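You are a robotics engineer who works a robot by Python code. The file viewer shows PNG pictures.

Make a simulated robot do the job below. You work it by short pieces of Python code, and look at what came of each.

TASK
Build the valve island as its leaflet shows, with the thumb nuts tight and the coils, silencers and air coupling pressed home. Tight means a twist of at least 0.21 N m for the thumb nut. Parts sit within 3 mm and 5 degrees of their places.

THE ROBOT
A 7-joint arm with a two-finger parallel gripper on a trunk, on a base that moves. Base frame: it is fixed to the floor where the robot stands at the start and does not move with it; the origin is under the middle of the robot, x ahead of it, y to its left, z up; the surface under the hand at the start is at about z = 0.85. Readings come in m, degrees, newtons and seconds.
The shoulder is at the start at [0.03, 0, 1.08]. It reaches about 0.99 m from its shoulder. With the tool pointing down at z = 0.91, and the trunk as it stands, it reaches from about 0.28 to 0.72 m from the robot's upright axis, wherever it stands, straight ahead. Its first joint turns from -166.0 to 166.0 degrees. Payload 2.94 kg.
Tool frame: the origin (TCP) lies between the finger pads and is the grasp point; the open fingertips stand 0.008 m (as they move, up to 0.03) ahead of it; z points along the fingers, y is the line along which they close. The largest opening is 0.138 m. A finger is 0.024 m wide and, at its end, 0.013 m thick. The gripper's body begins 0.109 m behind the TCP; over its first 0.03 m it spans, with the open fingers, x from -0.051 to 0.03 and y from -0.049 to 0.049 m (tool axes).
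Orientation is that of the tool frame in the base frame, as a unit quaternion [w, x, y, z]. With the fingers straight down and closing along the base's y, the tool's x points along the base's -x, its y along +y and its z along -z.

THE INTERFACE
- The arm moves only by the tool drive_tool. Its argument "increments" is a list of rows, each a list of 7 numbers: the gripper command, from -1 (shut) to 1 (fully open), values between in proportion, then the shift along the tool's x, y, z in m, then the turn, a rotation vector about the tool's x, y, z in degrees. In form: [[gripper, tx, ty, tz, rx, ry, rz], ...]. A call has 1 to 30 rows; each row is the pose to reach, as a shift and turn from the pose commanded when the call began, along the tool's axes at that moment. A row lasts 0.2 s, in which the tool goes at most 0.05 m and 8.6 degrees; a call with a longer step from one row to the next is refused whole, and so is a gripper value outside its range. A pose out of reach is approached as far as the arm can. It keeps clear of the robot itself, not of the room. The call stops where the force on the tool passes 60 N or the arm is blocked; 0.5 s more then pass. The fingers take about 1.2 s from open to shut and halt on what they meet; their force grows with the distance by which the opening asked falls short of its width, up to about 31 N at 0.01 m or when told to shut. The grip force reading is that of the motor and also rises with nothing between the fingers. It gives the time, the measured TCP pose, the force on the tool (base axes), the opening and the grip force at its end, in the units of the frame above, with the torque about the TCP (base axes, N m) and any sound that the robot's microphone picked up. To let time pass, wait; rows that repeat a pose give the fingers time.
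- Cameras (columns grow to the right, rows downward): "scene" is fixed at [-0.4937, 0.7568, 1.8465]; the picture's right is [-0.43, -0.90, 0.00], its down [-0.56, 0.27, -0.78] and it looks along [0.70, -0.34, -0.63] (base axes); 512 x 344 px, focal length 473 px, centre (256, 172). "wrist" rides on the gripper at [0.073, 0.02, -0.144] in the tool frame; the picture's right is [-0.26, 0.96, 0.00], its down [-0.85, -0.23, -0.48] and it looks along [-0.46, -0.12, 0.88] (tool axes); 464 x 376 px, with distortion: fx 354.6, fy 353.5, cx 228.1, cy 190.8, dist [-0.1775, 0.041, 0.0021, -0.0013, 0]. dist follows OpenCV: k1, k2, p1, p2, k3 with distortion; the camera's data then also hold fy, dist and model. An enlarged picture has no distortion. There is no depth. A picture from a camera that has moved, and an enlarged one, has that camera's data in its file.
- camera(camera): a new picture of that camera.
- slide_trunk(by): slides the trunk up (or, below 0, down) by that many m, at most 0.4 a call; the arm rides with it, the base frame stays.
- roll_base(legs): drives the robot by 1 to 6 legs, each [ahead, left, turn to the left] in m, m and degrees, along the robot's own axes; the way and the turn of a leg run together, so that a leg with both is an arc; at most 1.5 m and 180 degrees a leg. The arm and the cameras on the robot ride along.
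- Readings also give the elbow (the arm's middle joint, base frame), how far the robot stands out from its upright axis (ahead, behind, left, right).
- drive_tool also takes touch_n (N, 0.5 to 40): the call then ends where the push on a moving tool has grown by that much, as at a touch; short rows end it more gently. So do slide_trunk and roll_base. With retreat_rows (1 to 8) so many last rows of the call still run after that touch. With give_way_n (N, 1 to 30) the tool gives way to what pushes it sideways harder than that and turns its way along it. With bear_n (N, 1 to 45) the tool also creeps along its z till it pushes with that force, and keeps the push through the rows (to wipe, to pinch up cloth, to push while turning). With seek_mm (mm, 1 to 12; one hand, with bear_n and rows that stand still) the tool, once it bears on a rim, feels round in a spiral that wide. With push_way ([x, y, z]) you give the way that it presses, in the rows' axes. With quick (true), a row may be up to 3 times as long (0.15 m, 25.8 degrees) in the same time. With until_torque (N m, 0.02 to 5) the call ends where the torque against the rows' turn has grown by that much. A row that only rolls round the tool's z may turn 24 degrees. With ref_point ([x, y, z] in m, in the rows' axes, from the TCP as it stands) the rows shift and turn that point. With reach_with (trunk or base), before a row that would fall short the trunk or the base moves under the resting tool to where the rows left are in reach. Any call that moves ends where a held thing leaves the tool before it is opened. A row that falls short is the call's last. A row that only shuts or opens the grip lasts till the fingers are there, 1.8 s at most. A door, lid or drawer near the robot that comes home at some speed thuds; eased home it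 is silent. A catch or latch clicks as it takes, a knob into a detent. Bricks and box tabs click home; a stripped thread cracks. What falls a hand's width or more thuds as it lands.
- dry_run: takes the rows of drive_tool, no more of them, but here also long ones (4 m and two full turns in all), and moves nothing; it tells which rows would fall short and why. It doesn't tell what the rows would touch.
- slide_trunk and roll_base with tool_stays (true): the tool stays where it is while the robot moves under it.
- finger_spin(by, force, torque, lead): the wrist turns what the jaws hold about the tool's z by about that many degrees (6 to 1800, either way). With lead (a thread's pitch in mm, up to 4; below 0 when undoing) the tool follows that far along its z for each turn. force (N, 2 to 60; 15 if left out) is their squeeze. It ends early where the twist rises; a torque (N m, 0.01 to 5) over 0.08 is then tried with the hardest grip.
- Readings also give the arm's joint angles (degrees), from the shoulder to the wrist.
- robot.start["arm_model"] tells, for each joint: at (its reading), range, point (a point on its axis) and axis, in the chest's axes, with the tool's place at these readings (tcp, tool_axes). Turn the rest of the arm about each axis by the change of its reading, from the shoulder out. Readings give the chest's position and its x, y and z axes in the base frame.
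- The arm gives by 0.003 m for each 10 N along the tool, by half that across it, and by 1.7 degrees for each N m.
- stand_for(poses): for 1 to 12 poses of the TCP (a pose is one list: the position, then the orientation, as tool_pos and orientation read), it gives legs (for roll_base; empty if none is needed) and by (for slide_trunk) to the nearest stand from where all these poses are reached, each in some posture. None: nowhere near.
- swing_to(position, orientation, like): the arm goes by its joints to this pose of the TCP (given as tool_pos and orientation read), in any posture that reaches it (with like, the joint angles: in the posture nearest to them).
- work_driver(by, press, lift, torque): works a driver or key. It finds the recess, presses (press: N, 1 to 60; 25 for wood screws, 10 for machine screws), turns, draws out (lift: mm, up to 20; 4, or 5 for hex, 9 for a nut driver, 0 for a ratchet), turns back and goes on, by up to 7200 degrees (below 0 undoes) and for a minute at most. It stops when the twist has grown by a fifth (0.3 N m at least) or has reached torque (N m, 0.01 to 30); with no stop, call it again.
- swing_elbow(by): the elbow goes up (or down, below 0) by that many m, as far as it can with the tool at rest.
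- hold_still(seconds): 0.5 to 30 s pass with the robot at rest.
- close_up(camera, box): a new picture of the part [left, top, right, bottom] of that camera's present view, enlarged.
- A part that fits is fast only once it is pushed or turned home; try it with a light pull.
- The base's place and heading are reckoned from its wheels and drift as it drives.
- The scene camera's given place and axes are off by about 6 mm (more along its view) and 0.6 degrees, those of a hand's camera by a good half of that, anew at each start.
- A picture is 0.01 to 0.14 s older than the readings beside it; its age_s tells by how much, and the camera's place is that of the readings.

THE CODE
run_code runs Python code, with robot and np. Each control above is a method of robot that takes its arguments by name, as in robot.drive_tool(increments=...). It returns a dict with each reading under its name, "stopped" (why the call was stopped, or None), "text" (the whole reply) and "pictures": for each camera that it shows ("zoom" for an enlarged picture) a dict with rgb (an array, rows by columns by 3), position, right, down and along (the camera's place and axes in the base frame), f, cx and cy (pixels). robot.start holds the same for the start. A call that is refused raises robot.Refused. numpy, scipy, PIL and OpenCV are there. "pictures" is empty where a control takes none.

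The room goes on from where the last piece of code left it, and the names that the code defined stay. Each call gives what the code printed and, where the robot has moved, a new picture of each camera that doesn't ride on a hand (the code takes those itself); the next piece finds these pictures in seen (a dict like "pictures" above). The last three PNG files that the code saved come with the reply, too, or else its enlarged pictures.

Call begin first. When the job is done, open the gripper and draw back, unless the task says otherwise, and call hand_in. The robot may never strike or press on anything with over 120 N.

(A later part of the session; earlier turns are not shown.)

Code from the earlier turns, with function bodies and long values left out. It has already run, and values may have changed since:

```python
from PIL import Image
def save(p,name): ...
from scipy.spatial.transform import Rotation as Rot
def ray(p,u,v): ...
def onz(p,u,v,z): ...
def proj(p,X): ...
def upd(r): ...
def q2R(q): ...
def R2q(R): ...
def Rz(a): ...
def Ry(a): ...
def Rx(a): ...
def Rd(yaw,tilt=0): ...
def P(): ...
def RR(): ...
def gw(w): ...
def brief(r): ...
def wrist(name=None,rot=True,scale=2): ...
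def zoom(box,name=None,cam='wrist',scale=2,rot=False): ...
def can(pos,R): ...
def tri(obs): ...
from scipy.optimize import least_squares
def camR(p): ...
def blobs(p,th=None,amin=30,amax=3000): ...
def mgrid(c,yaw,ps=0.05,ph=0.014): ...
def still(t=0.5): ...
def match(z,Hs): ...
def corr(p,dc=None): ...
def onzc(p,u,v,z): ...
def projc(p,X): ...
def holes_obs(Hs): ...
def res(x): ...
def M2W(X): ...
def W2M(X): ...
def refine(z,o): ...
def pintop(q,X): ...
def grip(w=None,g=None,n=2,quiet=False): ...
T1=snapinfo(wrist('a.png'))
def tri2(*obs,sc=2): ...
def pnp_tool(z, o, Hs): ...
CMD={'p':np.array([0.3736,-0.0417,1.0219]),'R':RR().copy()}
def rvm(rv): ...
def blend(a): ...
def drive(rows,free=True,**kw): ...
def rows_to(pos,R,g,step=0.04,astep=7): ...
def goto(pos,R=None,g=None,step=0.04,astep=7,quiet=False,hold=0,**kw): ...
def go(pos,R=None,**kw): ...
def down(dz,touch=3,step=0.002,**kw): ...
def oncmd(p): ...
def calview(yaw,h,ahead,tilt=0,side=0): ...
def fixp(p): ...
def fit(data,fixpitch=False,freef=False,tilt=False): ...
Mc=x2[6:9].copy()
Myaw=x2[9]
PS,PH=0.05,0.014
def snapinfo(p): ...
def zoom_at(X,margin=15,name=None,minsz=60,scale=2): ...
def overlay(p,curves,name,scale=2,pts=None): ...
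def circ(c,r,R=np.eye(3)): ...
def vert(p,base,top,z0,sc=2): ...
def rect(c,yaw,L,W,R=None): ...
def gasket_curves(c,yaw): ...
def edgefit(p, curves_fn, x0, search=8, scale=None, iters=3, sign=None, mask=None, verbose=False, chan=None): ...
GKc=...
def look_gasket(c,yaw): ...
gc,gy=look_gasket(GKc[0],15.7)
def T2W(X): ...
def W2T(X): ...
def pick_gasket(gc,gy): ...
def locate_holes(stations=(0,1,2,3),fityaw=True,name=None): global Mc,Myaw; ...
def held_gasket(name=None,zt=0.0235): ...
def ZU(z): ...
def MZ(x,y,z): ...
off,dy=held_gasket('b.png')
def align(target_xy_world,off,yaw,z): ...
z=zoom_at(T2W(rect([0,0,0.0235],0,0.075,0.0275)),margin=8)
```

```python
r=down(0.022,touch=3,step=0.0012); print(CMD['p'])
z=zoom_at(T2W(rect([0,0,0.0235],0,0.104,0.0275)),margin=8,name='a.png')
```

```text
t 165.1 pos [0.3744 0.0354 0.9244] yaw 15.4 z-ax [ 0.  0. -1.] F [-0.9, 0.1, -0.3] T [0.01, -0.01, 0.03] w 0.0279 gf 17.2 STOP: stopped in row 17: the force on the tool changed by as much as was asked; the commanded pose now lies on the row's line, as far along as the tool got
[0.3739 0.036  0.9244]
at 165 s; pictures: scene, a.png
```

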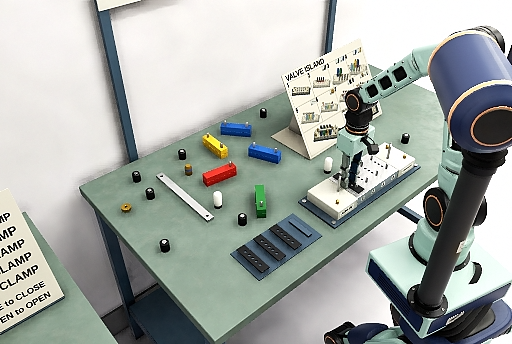

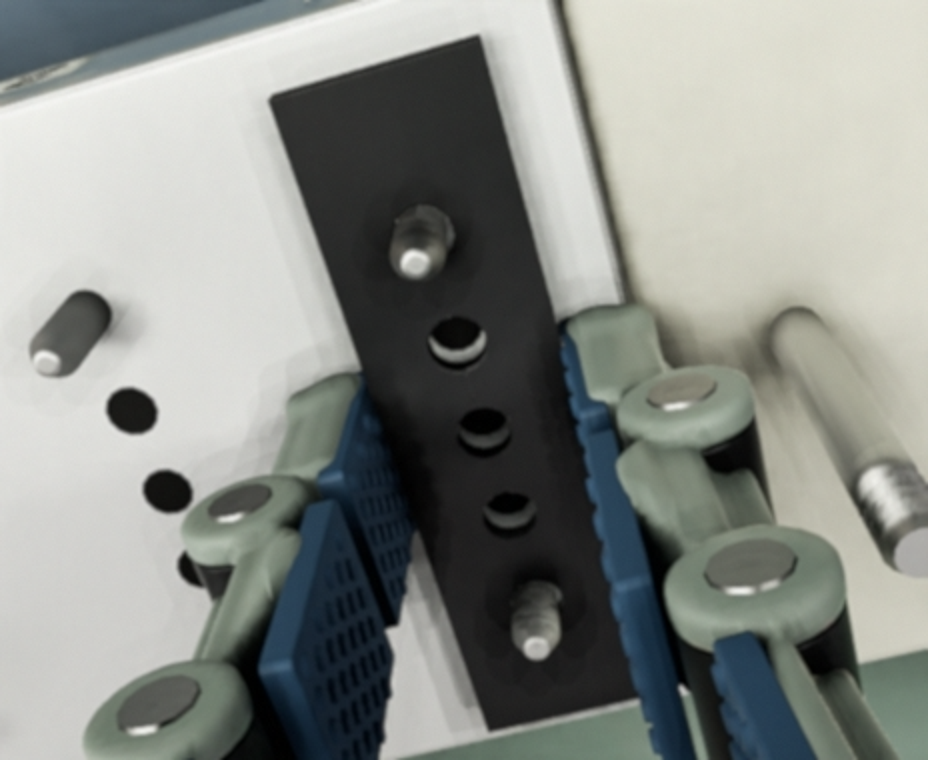

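```python
KV={'p':np.array([.3,.3,.9])**2,'R':0.05**2}
def drive(rows,free=True,**kw):
    p0,R0=CMD['p'].copy(),CMD['R'].copy()
    r=upd(robot.drive_tool(increments=rows,**kw))
    last=np.array(rows[-1][1:],float); rot=np.linalg.norm(last[3:])
    odd=any(k in kw for k in('bear_n','seek_mm','give_way_n','ref_point','reach_with'))
    short='short' in r['text']
    if short: print('SHORT:',r['text'].split('\n')[-2:])
    if odd or short:
        CMD['p']=P().copy(); KV['p'][:]=1.0
        if rot>0 or 'give_way_n' in kw or short: CMD['R']=RR().copy(); KV['R']=0.2**2
    elif r['stopped']:
        d=R0@last[:3]; n=np.linalg.norm(d)
        if n>1e-6: CMD['p']=p0+d/n*((P()-p0)@d/n); KV['p']+=(d/n)**2*1.0
        if rot>1.0: CMD['R']=RR().copy(); KV['R']=0.2**2
    else:
        CMD['p']=p0+R0@last[:3]; CMD['R']=R0@rvm(last[3:])
        if free and np.linalg.norm(last[:3])>0.03:
            KV['p']+=0.08**2; k=KV['p']/(KV['p']+0.9**2); CMD['p']=CMD['p']+k*(P()-CMD['p']); KV['p']*=1-k
        if free and rot>5:
            KV['R']+=0.01**2; k=KV['R']/(KV['R']+0.15**2); KV['R']*=1-k
            CMD['R']=CMD['R']@rvm(k*Rot.from_matrix(CMD['R'].T@RR()).as_rotvec(degrees=True))
    return r
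def release(w,up=0.04):
    grip(w,quiet=True); go(ZU(CMD['p'][2]+up),step=0.008,quiet=True)
release(0.036)
go(ZU(1.01),quiet=True); still()
zoom_at(M2W(rect([0,0.075,0],0,0.11,0.04)),name='b.png')
go([GKc[1][0],GKc[1][1],1.01],quiet=True)
gc,gy=look_gasket(GKc[1]+[0.001,0.0005,0],15.8)
```

```text
fit [ 0.2929  0.2975 15.8284] n 314 / 327 inl 170 med 0.86
at 172 s; pictures: scene, b.png, a.png
```

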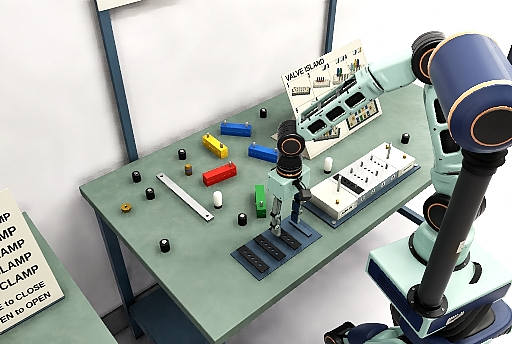

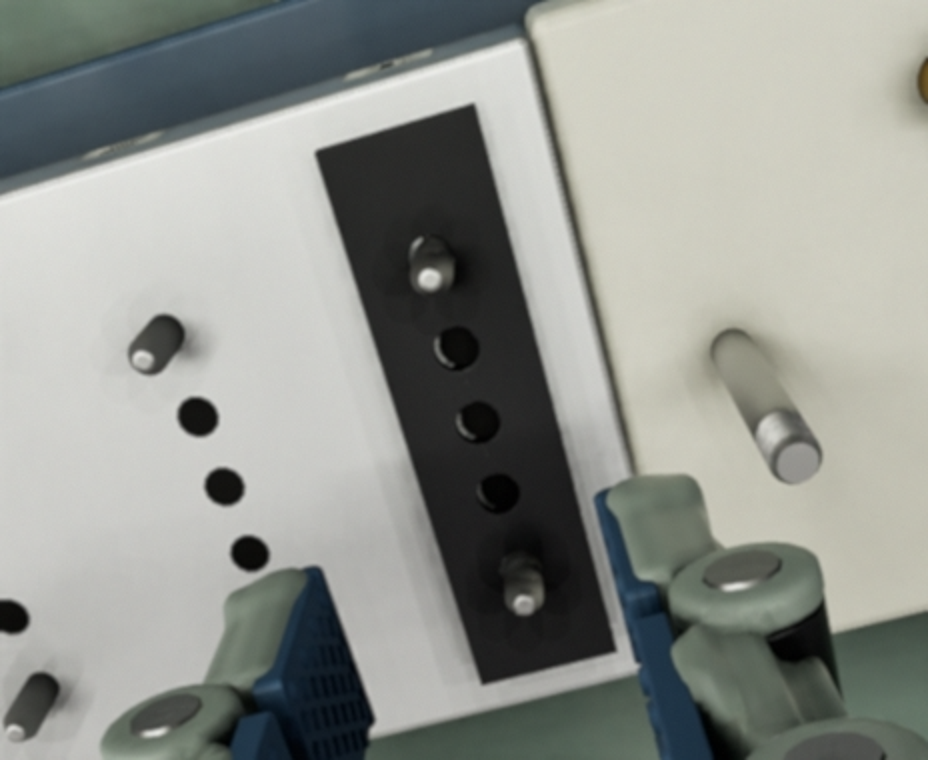

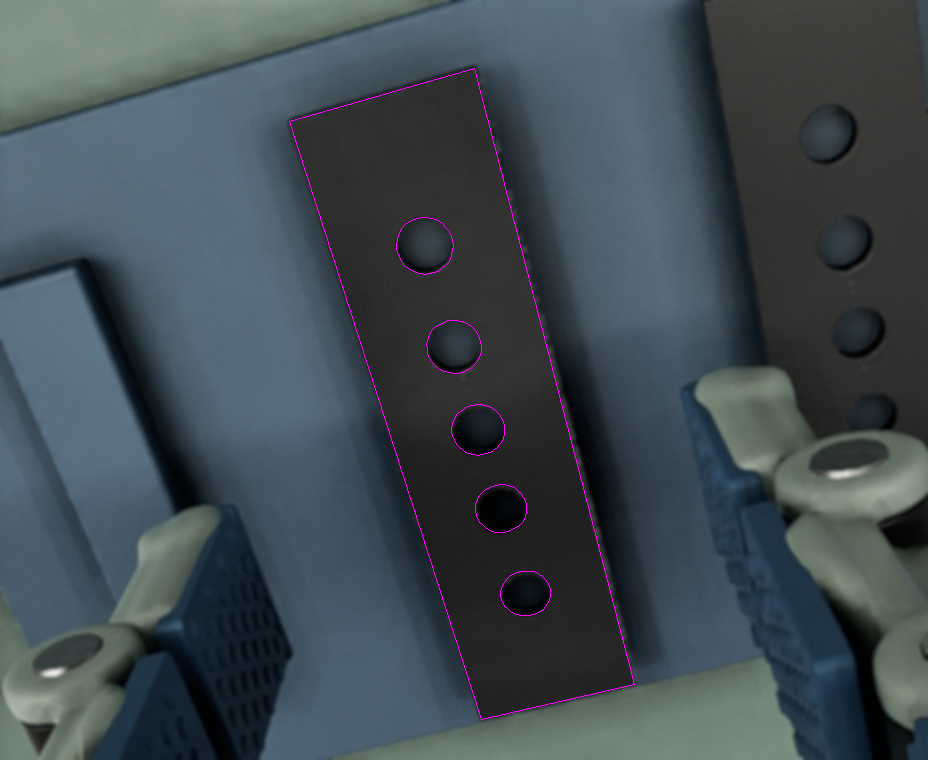

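```python
def carry_gasket(i,stations,side=0.0):
    y=(1.5-i)*PS
    go(ZU(1.02),quiet=True); go(MZ(0,y+side,1.02),Rd(Myaw),quiet=True); go(MZ(0,y+side,0.951),step=0.02,quiet=True); still()
    locate_holes(stations,name='b.png'); off,dy=held_gasket()
    align(M2W([0,y,0]),off,Myaw-dy,0.9415); still()
    z=zoom_at(T2W(rect([0,0,0.0235],0,0.075,0.0275)),margin=8)
    overlay(z,[],'a.png',pts=M2W([[.03,y,.02],[-.03,y,.02]]))
pick_gasket(gc,gy); carry_gasket(1,(2,3))
```

```text
t 174.3 pos [0.2924 0.2966 0.8882] yaw 15.6 z-ax [ 0.0017  0.0023 -1.    ] F [0.0, -0.4, 0.5] T [-0.01, -0.01, -0.02] w 0.0401 gf 0.0  
t 176.1 pos [0.2924 0.2967 0.8881] yaw 15.7 z-ax [ 0.0017  0.0023 -1.    ] F [0.7, 0.0, -0.4] T [-0.03, 0.0, 0.01] w 0.0279 gf 17.7  
t 177.4 pos [0.2932 0.2982 0.9204] yaw 15.6 z-ax [ 0.0017  0.0023 -1.    ] F [1.1, 0.0, -0.7] T [0.01, 0.02, 0.02] w 0.0279 gf 17.7  
holes 5 shift mm [-0.0236 -0.5817] yaw 15.75663042204172 res 0.61
fit [ 0.3884 -0.0132 16.1298] n 255 / 327 inl 177 med 0.53
in hand [-0.1877 -0.6618 23.5   ] 0.2621236617267648
at 184 s; pictures: scene, b.png, a.png
```

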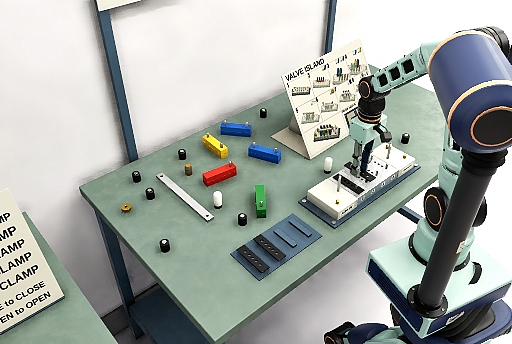

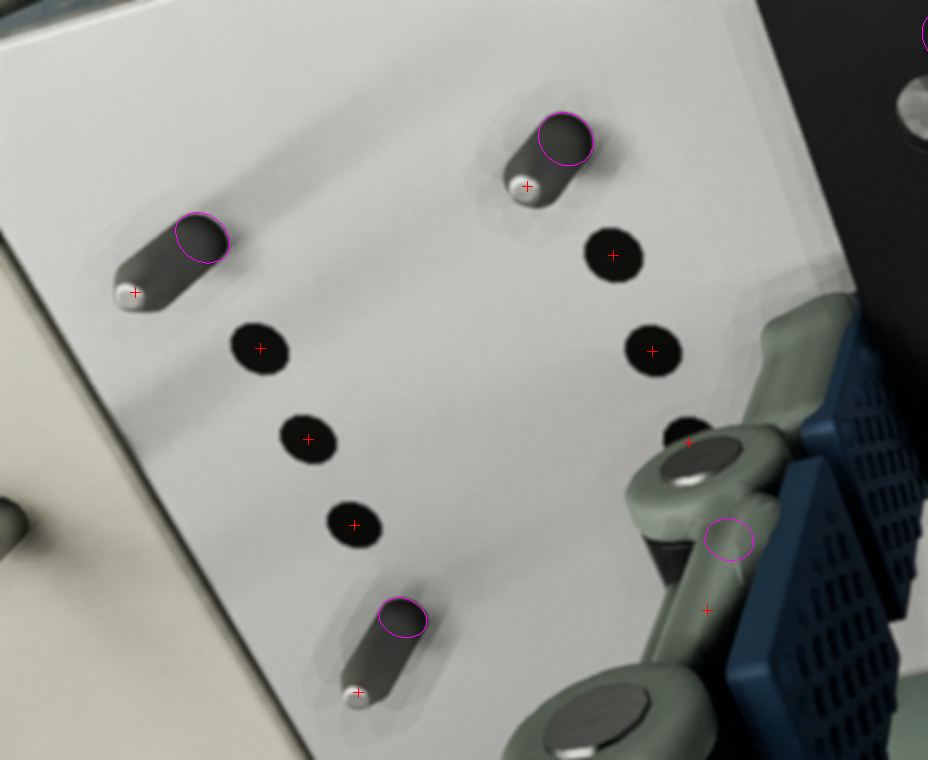

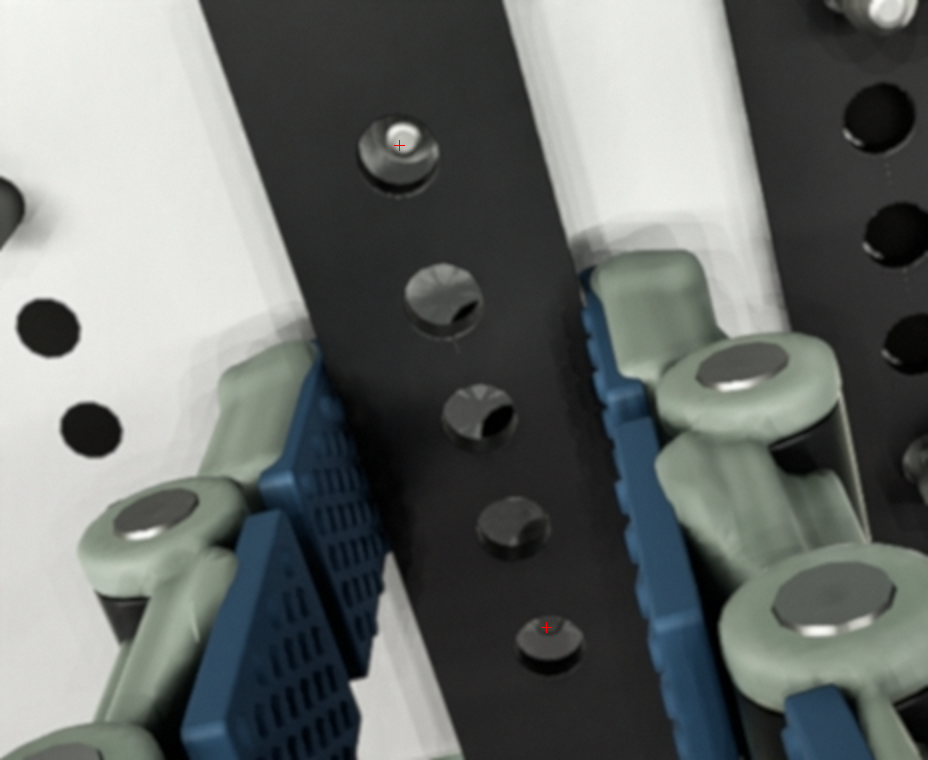

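```python
def nudgeM(dx,dy,dz=0): 
    return goto(CMD['p']+Rz(Myaw)@np.array([dx,dy,dz]),step=0.002,quiet=True,hold=1)
def seat_gasket():
    r=down(0.021,touch=3,step=0.0012)
    zoom_at(T2W(rect([0,0,0.0235],0,0.104,0.0275)),margin=8,name='c.png')
    if P()[2]>0.9275: raise RuntimeError('high')
    release(0.036); go(ZU(1.01),quiet=True)
nudgeM(-0.0005,0.0001); seat_gasket()
go([GKc[2][0],GKc[2][1],1.01],quiet=True)
gc,gy=look_gasket(GKc[2]+[0.002,0.0005,0],15.8)
pick_gasket(gc,gy); carry_gasket(2,(3,))
```

```text
t 188.5 pos [ 0.3879 -0.0125  0.924 ] yaw 15.7 z-ax [ 0.0017  0.0023 -1.    ] F [0.8, 0.2, 0.4] T [0.02, 0.0, 0.05] w 0.0279 gf 18.8 STOP: stopped in row 17: the force on the tool changed by as much as was asked; the commanded pose now lies on the row's line, as far along as the tool got
fit [ 0.2764  0.3557 15.8794] n 318 / 327 inl 189 med 0.82
t 197.7 pos [0.2773 0.3561 0.8868] yaw 15.6 z-ax [ 0.0003 -0.002  -1.    ] F [0.0, -0.2, -0.2] T [0.0, 0.0, 0.03] w 0.0401 gf 0.0  
t 199.5 pos [0.2772 0.356  0.8868] yaw 15.6 z-ax [ 0.0003 -0.002  -1.    ] F [-0.3, -0.7, 0.6] T [0.01, 0.0, -0.03] w 0.0281 gf 18.2  
t 200.8 pos [0.2766 0.3559 0.9205] yaw 15.6 z-ax [-0.0017 -0.0023 -1.    ] F [0.0, -0.1, 0.0] T [0.0, -0.05, 0.02] w 0.0281 gf 18.0  
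Traceback (most recent call last):
  File "code35", line 12, in <module>
    pick_gasket(gc,gy); carry_gasket(2,(3,))
                        ~~~~~~~~~~~~^^^^^^^^
  File "code34", line 5, in carry_gasket
    locate_holes(stations,name='b.png'); off,dy=held_gasket()
    ~~~~~~~~~~~~^^^^^^^^^^^^^^^^^^^^^^^
  File "code30", line 6, in locate_holes
    q=corr(z); ii=np.array(idx)[o[:,0].astype(int)]
                                ~^^^^^
IndexError: too many indices for array: array is 1-dimensional, but 2 were indexed
at 207 s; pictures: scene, c.png, a.png
```

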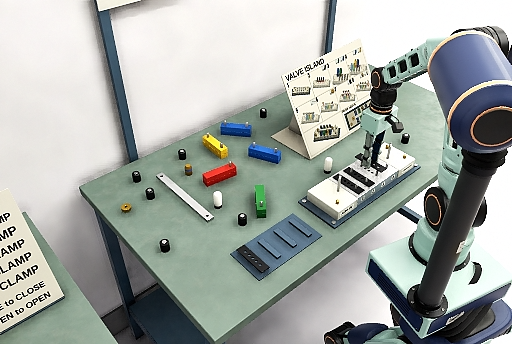

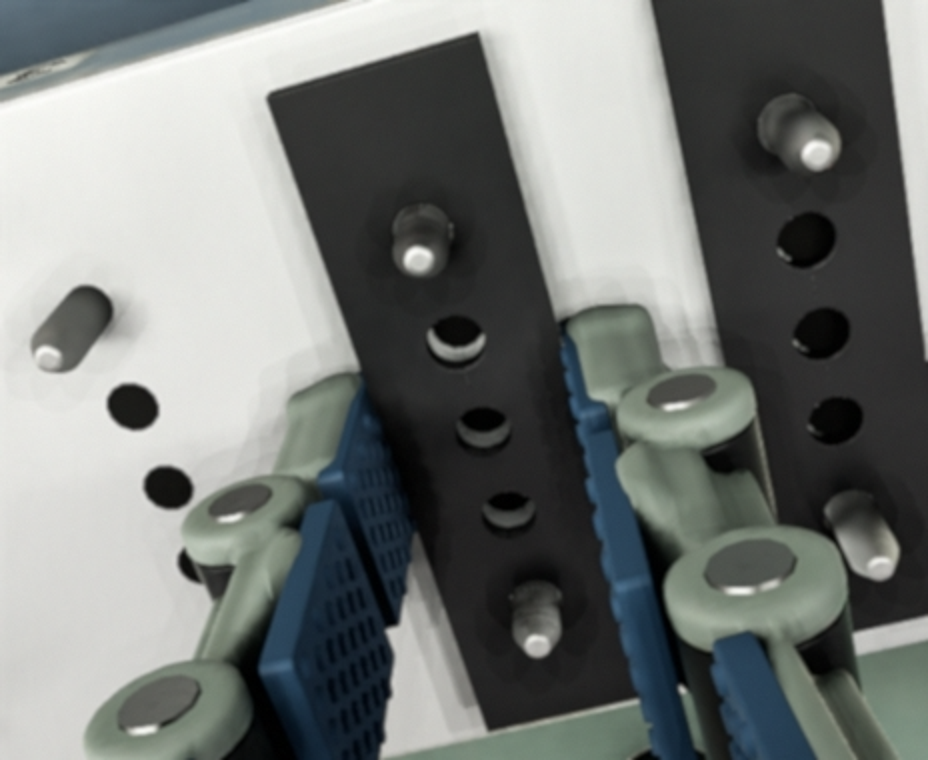

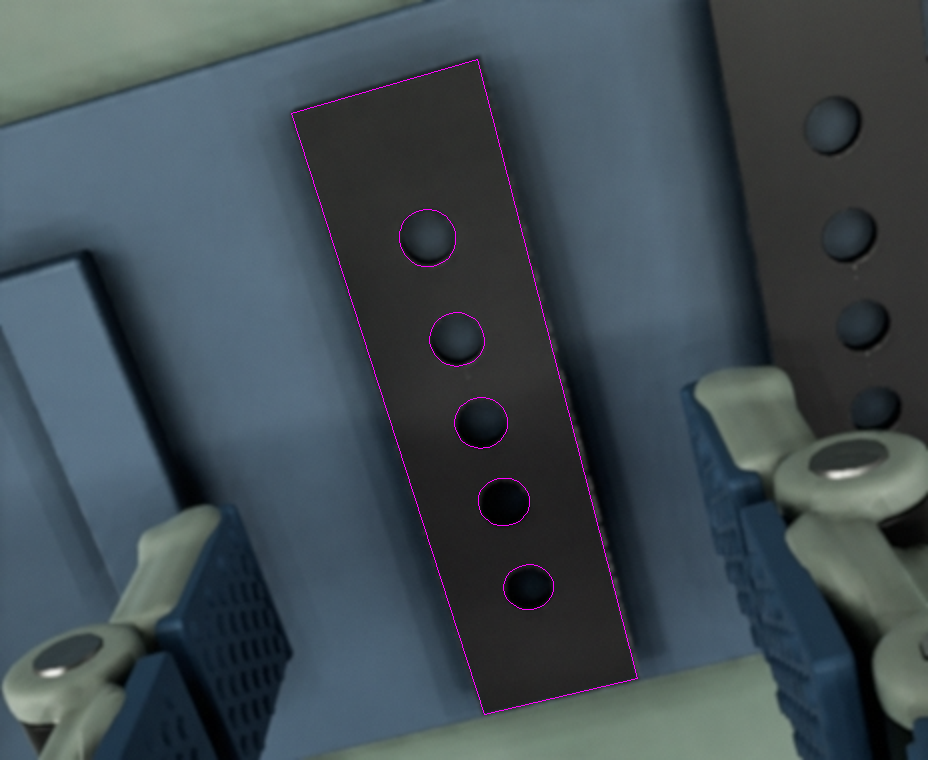

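```python
def line_gasket(i):
    y=(1.5-i)*PS
    off,dy=held_gasket()
    align(M2W([0,y,0]),off,Myaw-dy,0.9415); still()
    z=zoom_at(T2W(rect([0,0,0.0235],0,0.075,0.0275)),margin=8)
    overlay(z,[],'a.png',pts=M2W([[.03,y,.02],[-.03,y,.02]]))
line_gasket(2)
```

```text
fit [ 0.4018 -0.062  15.9337] n 255 / 327 inl 174 med 0.52
in hand [ 0.1244 -0.6388 23.5   ] 0.1771113410606251
at 208 s; pictures: scene, a.png
```

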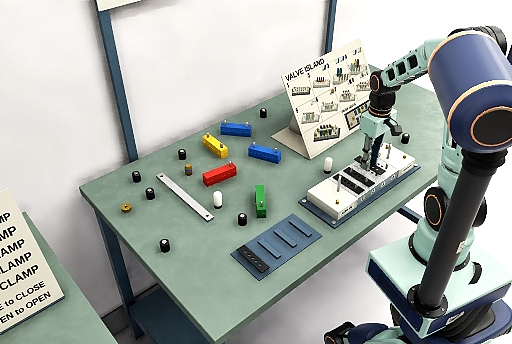

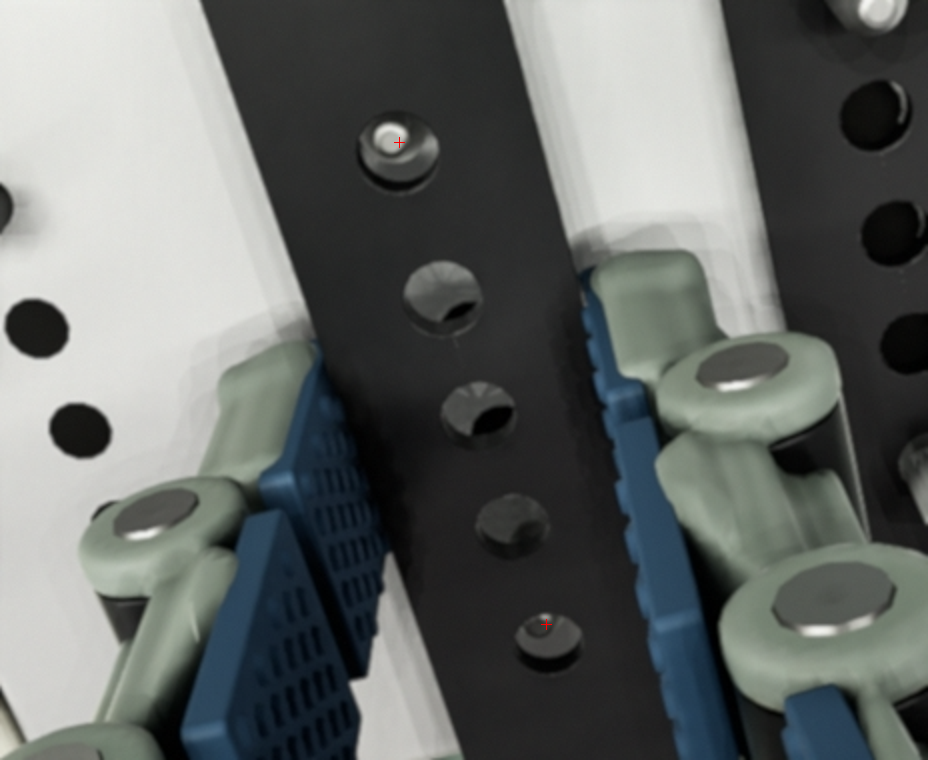

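```python
nudgeM(-0.0005,-0.0006); Mc=Mc+Rz(Myaw)@[-0.0005,-0.0006,0]; seat_gasket()
go([GKc[3][0],GKc[3][1],1.01],quiet=True)
gc,gy=look_gasket(GKc[3]+[0.001,0.0005,0],15.8)
Image.open('a.png').save('b.png')
pick_gasket(gc,gy)
go(ZU(1.02),quiet=True); go(MZ(0,-0.075,1.02),Rd(Myaw),quiet=True); go(MZ(0,-0.075,0.951),step=0.02,quiet=True); still()
line_gasket(3)
```

```text
t 212.2 pos [ 0.4022 -0.062   0.9237] yaw 15.5 z-ax [ 0.002   0.0003 -1.    ] F [0.8, 0.5, -0.6] T [-0.04, 0.0, 0.02] w 0.0281 gf 18.6 STOP: stopped in row 16: the force on the tool changed by as much as was asked; the commanded pose now lies on the row's line, as far along as the tool got
fit [ 0.259   0.4124 15.9399] n 318 / 327 inl 195 med 0.6
t 222.0 pos [0.2588 0.4122 0.8876] yaw 16.0 z-ax [ 0.0003 -0.002  -1.    ] F [-0.1, 0.5, 1.0] T [0.02, -0.01, -0.05] w 0.0402 gf 0.0  
t 224.0 pos [0.2588 0.4122 0.8875] yaw 16.0 z-ax [ 0.0003 -0.002  -1.    ] F [-0.1, 0.4, 0.2] T [0.01, -0.01, 0.0] w 0.0283 gf 18.4  
t 225.2 pos [0.2594 0.4112 0.9209] yaw 16.0 z-ax [ 0.0003 -0.002  -1.    ] F [-0.5, -0.2, 0.0] T [0.0, 0.04, 0.02] w 0.0283 gf 18.1  
fit [ 0.4152 -0.1103 15.7487] n 187 / 327 inl 90 med 1.03
in hand [-0.248  -0.4065 23.5   ] -0.0079709177343954
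at 233 s; pictures: scene, c.png, b.png, a.png
```

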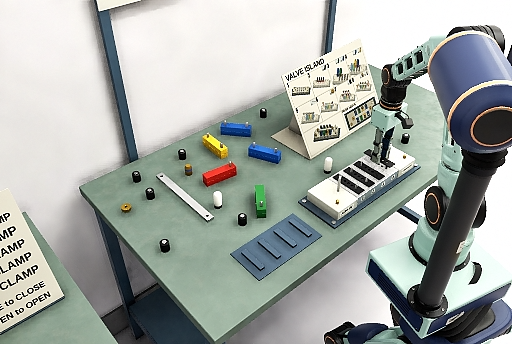

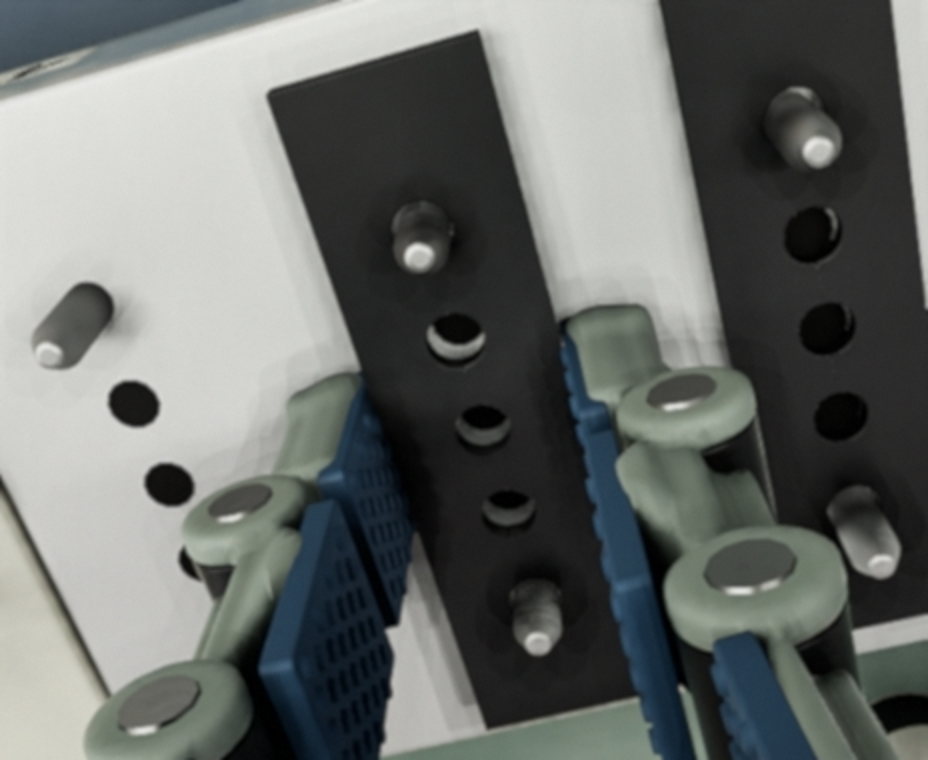

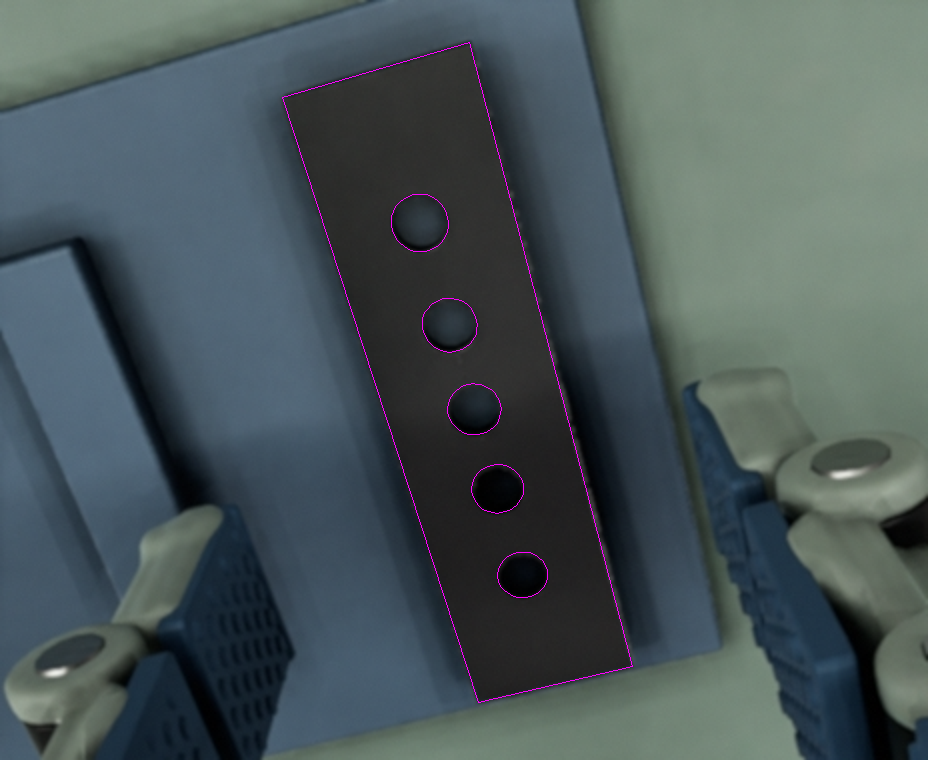

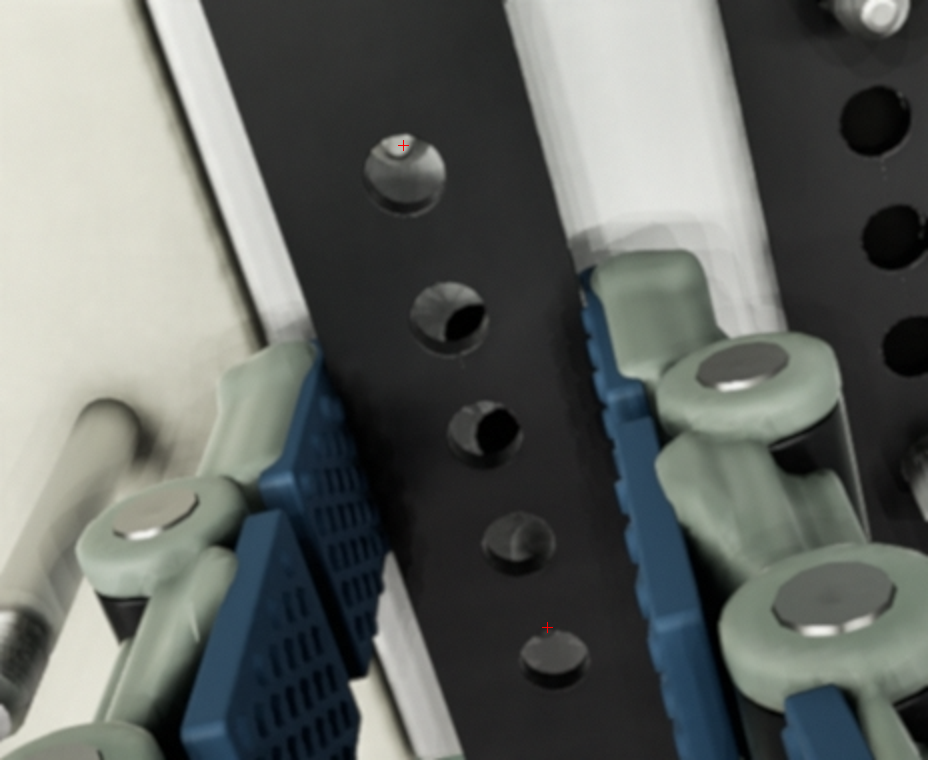

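```python
def held_gasket(name=None,zt=0.0235):
    z=zoom_at(T2W(rect([0,0,zt],0,0.104,0.0275)),margin=12)
    c=T2W([0,0,zt]); yaw=np.degrees(np.arctan2(-CMD['R'][0,1],CMD['R'][1,1]))
    x=edgefit(z,lambda x:gasket_curves([x[0],x[1],x[3]],x[2]),[*T2W([-0.002,-0.0005,zt])[:2],yaw,c[2]],search=8,scale=[.001,.001,1,.001],verbose=True,iters=4)
    if name: overlay(z,gasket_curves([x[0],x[1],x[3]],x[2]),name)
    off=W2T([x[0],x[1],x[3]]); print('in hand',off*1000,x[2]-yaw)
    return off,x[2]-yaw
held_gasket('b.png')
line_gasket(3)
```

```text
fit [ 0.4162 -0.1098 16.0093  0.919 ] n 281 / 327 inl 160 med 0.86
in hand [-1.5609 -0.4362 22.5246] 0.24466742157992982
fit [ 0.4162 -0.1097 16.0286  0.919 ] n 278 / 327 inl 156 med 0.75
in hand [-1.5277 -0.4165 22.4529] 0.2640443647760371
at 234 s; pictures: scene, b.png, a.png
```

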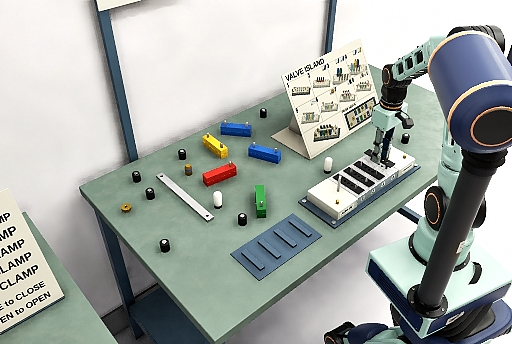

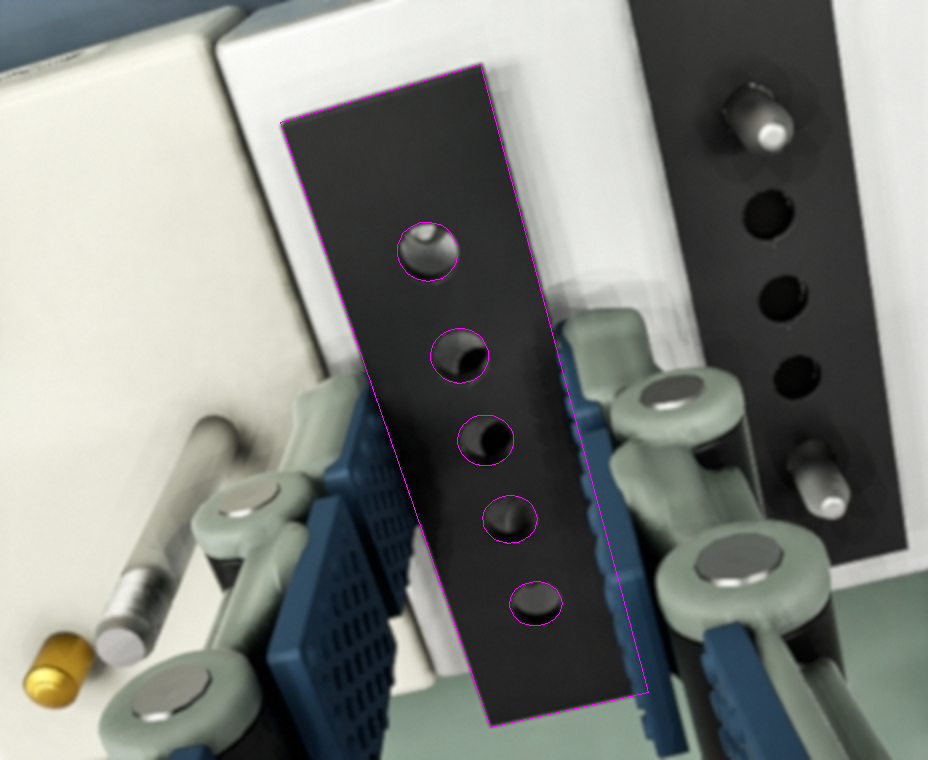

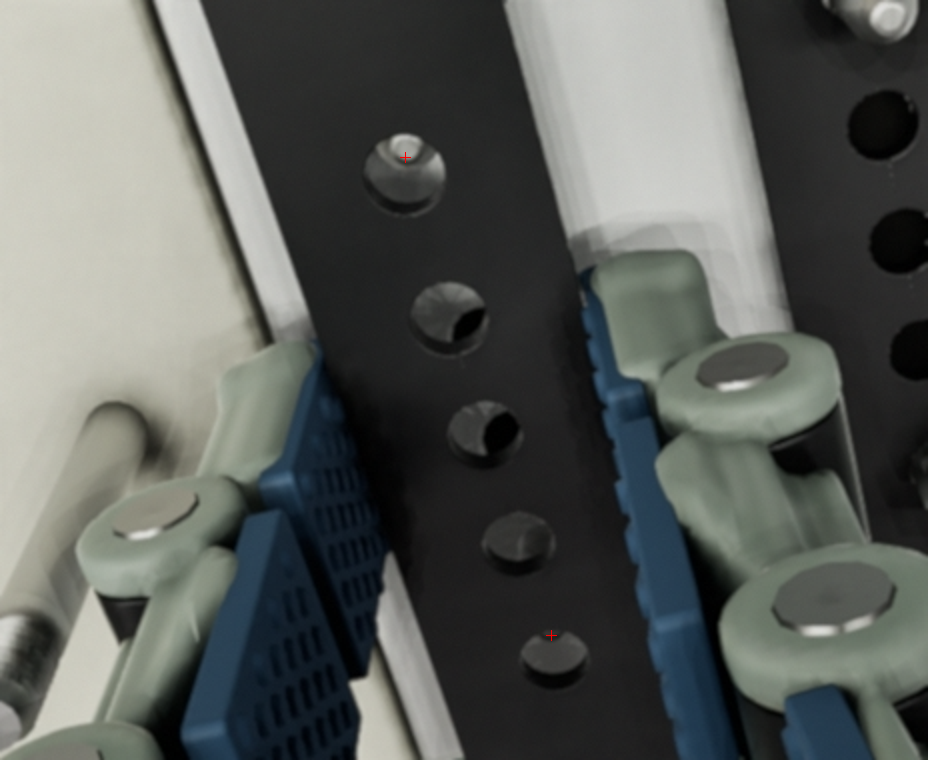

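```python
nudgeM(-0.0013,0.0,-0.001); still()
z=zoom_at(T2W(rect([0,0,0.0235],0,0.075,0.0275)),margin=8)
overlay(z,[],'a.png',pts=M2W([[.03,-.075,.02],[-.03,-.075,.02]])); print(P(),CMD['p'])
```

```text
[ 0.4136 -0.1106  0.9393] [ 0.4121 -0.1104  0.9405]
at 235 s; pictures: scene, a.png
```

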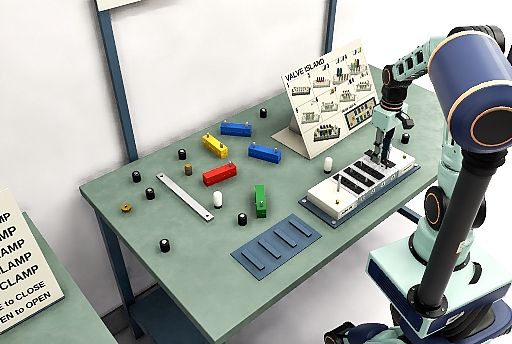

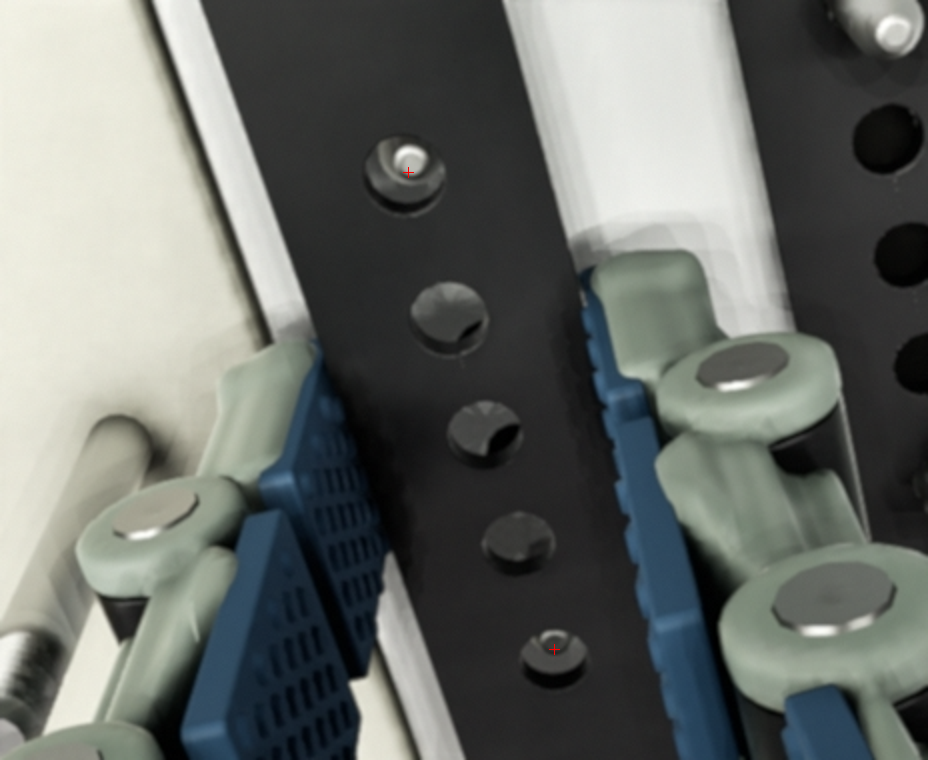

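```python
seat_gasket()
go(MZ(-0.03,0,1.03),Rd(Myaw),g=1,quiet=True); still()
zoom_at(M2W(rect([0,0,0],0,0.12,0.2)),name='a.png',margin=5)
go([0.45,0.25,1.05],Rd(15),quiet=True); go([0.56,0.27,1.05],Rd(15),quiet=True); still()
V1=snapinfo(wrist('b.png'))
go([0.48,0.47,1.05],Rd(15),quiet=True); still()
V2=snapinfo(wrist('c.png'))
```

```text
t 238.4 pos [ 0.4129 -0.1107  0.9246] yaw 15.6 z-ax [-0.002  -0.0003 -1.    ] F [0.9, 0.7, 0.6] T [0.0, 0.0, 0.02] w 0.0283 gf 18.2 STOP: stopped in row 16: the force on the tool changed by as much as was asked; the commanded pose now lies on the row's line, as far along as the tool got
at 249 s; pictures: scene, a.png, b.png, c.png
```

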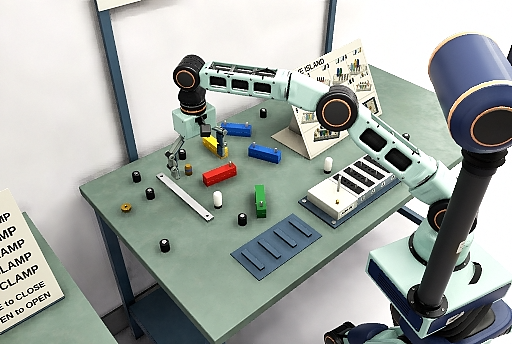

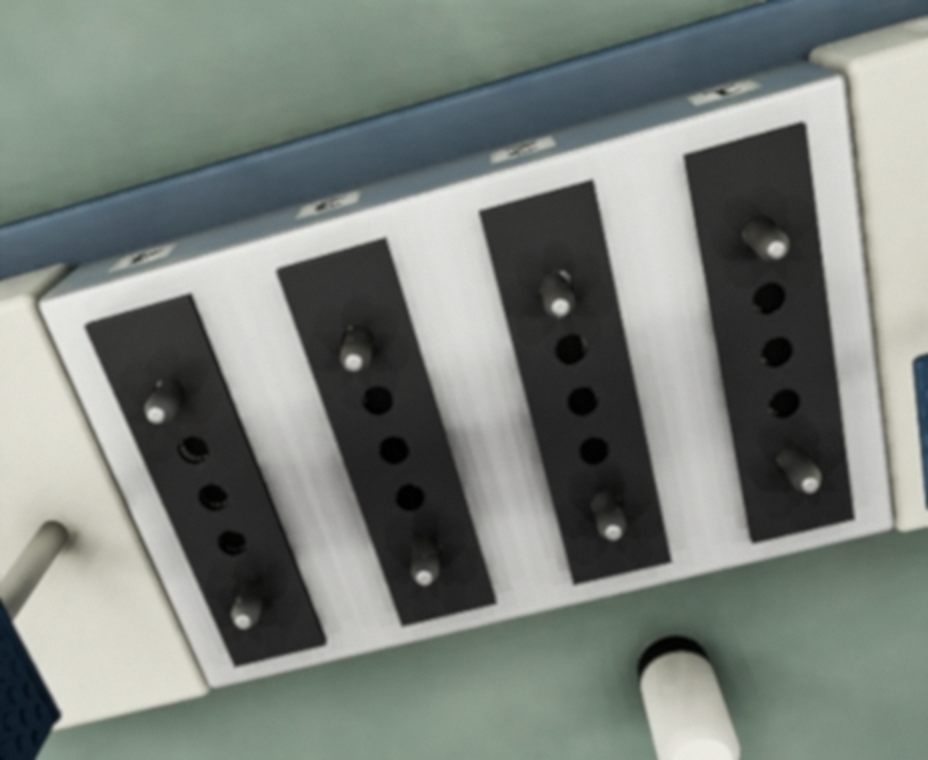

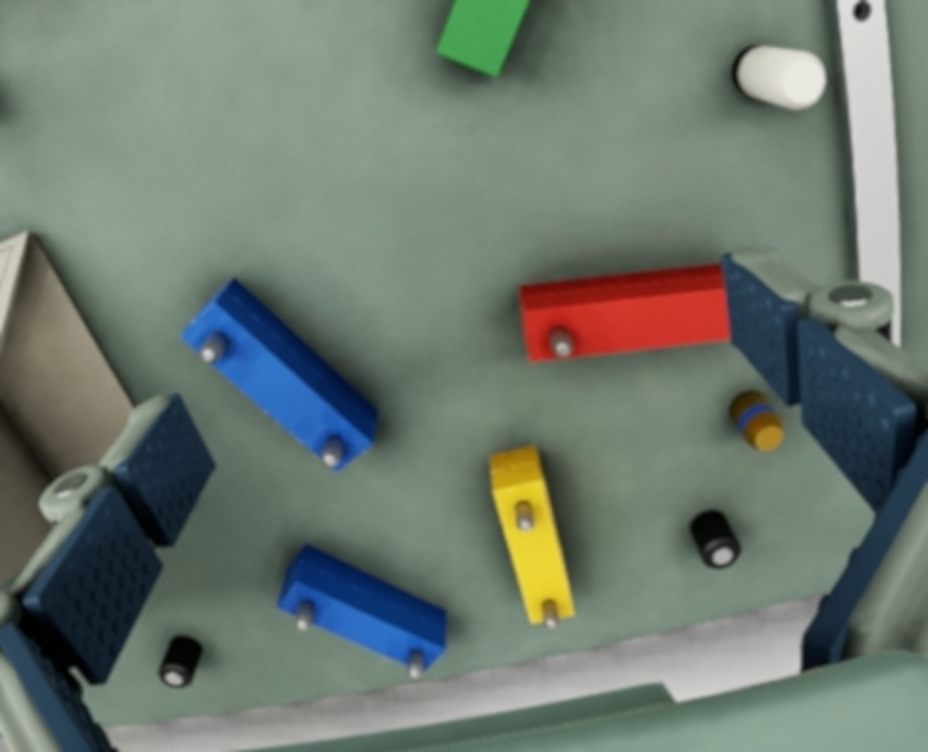

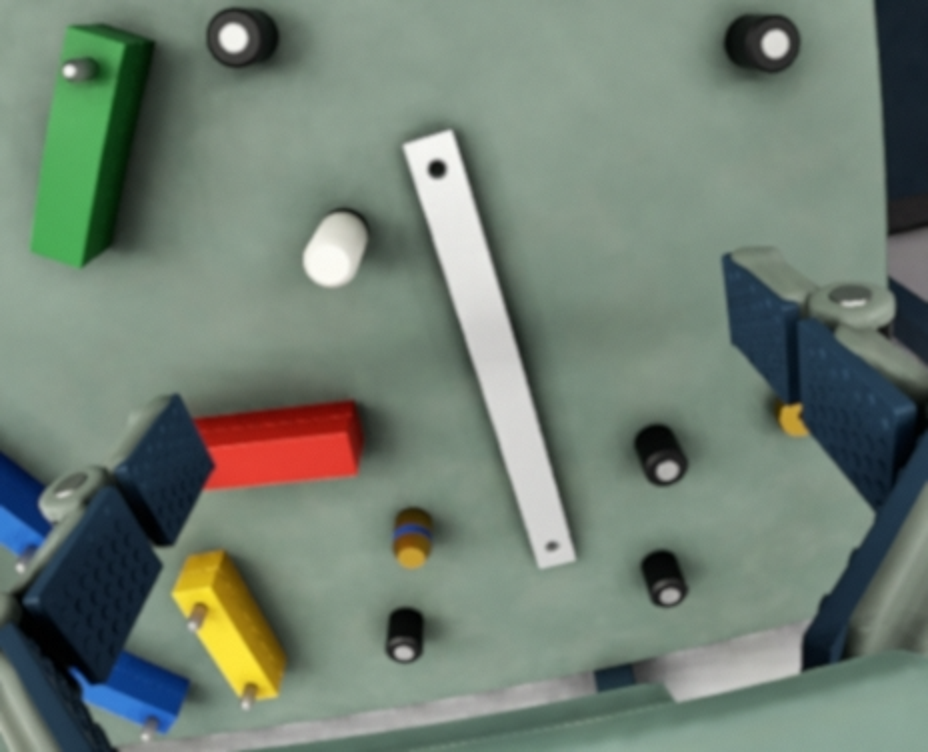

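```python
print('yel stems',tri2((V1,524,523),(V2,194,625)),tri2((V1,551,621),(V2,247,703)))
print('blue2 stem',tri2((V1,415,671),(V2,148,735)))
print('blue1 stem',tri2((V1,330,459),(V2,22,563)))
print('green corner',tri2((V1,497,77),(V2,80,268)),tri2((V1,437,52),(V2,31,251)))
print('red corner',tri2((V1,862,10),(V2,437,168)))
print('coupling top',tri2((V1,767,437),(V2,411,557)))
print('coil top',tri2((V1,721,555),(V2,403,653)))
print('sil top',tri2((V1,803,80),(V2,328,263)))
ZS=0.90
for n,(p,u,v,zz) in dict(b1a=(V1,209,353,ZS),b1b=(V1,330,459,ZS),b2a=(V1,302,624,ZS),b2b=(V1,415,671,ZS),ya=(V1,524,523,ZS),yb=(V1,551,621,ZS),g=(V2,70,71,ZS),red=(V1,561,348,ZS),
  c1=(V2,233,38,.878),c2=(V2,775,43,.878),c3=(V2,666,470,.878),c4=(V2,668,595,.878),c5=(V2,403,653,.878),c6=(V1,174,678,.878),nut=(V2,800,420,.86),barA=(V2,437,168,.857),barB=(V2,552,546,.857),wall1=(V1,110,727,.85),wall2=(V1,815,597,.85),left=(V2,885,200,.85),left2=(V2,876,10,.85)).items():
    X=onzc(p,u/2,v/2,zz); print(n,X,'M',W2M(X)[:2],'r %.3f'%np.hypot(*X[:2]))
print('front edge',W2M(onzc(T1,0,84,.85)),W2M(onzc(T1,240,0,.85)))
print('robot in M',W2M([0,0,0]))
print('nut2',W2M([0.9312,-0.2097,0]),'FR',W2M([0.4588,-0.7344,0]),'leaf top',W2M([0.7199,0.0889,1.12]),W2M([0.5769,0.0415,0]),W2M([0.7079,-0.355,0]))
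```

```text
yel stems (array([0.7305, 0.3088, 0.8967]), np.float64(0.0010652479535849064)) (array([0.8081, 0.3291, 0.8956]), np.float64(0.0007025303171880328))
blue2 stem (array([0.8554, 0.2449, 0.8938]), np.float64(0.0005746805871455952))
blue1 stem (array([0.6864, 0.2066, 0.8964]), np.float64(0.00046935805087717174))
green corner (array([0.5036, 0.2896, 0.8851]), np.float64(0.0007395910985506945)) (array([0.4937, 0.2647, 0.8844]), np.float64(0.001122565054591489))
red corner (array([0.4658, 0.4626, 0.8589]), np.float64(0.0008669877621016384))
coupling top (array([0.6875, 0.4444, 0.8793]), np.float64(0.0009574602504325447))
coil top (array([0.7759, 0.4357, 0.8762]), np.float64(0.0009536600069934922))
sil top (array([0.4983, 0.4156, 0.9033]), np.float64(0.0008269200340635051))
b1a [0.6241 0.1543 0.9   ] M [0.2731 0.1227] r 0.643
b1b [0.6845 0.2074 0.9   ] M [0.3456 0.1574] r 0.715
b2a [0.8049 0.1787 0.9   ] M [0.4537 0.0971] r 0.825
b2b [0.8469 0.2453 0.9   ] M [0.5123 0.1497] r 0.882
ya [0.7265 0.308  0.9   ] M [0.4134 0.2428] r 0.789
yb [0.8024 0.328  0.9   ] M [0.4919 0.2414] r 0.867
g [0.4121 0.3116 0.9   ] M [0.1118 0.3316] r 0.517
red [0.6225 0.3207 0.9   ] M [0.3168 0.2832] r 0.700
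c1 [0.4042 0.3769 0.878 ] M [0.1219 0.3966] r 0.553
c2 [0.4037 0.6118 0.878 ] M [0.1852 0.6228] r 0.733
c3 [0.6281 0.5889 0.878 ] M [0.395  0.5399] r 0.861
c4 [0.7253 0.6055 0.878 ] M [0.493  0.5294] r 0.945
c5 [0.7752 0.436  0.878 ] M [0.4951 0.3528] r 0.889
c6 [0.8885 0.0717 0.878 ] M [ 0.5052 -0.0287] r 0.891
nut [0.6071 0.6724 0.86  ] M [0.3975 0.6259] r 0.906
barA [0.467  0.4629 0.857 ] M [0.2057 0.4623] r 0.658
barB [0.7004 0.5318 0.857 ] M [0.4491 0.4653] r 0.879
wall1 [ 0.9945 -0.02    0.85  ] M [ 0.5823 -0.1457] r 0.995
wall2 [0.843  0.5297 0.85  ] M [0.5858 0.4245] r 0.996
left [0.4779 0.6991 0.85  ] M [0.2803 0.6867] r 0.847
left2 [0.3837 0.6746 0.85  ] M [0.183  0.6887] r 0.776
front edge [-0.1287  0.1783 -0.0437] [-0.1278  0.4006 -0.0437]
robot in M [-0.3694  0.1436 -0.8937]
nut2 [ 0.4698 -0.3111 -0.8937] FR [-0.1273 -0.6878 -0.8937] leaf top [0.3475 0.0337 0.2263] [ 0.197   0.0269 -0.8937] [ 0.2155 -0.3903 -0.8937]
at 249 s; pictures: none, as the robot has not moved
```

```python
go([0.55,0.25,1.03],Rd(30),quiet=True)
go([0.60,0.19,1.0],Rd(0),quiet=True); still()
B1=zoom_at(rect([0.656,0.181,0.884],41,0.12,0.05),name='a.png',margin=10)
go([0.645,0.172,0.98],Rd(41),quiet=True); still()
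B2=zoom_at(rect([0.656,0.181,0.884],41,0.12,0.05),name='b.png',margin=10)
zoom([90,230,330,344],'c.png',cam='scene')
```

```text
at 255 s; pictures: scene, a.png, b.png, c.png
```

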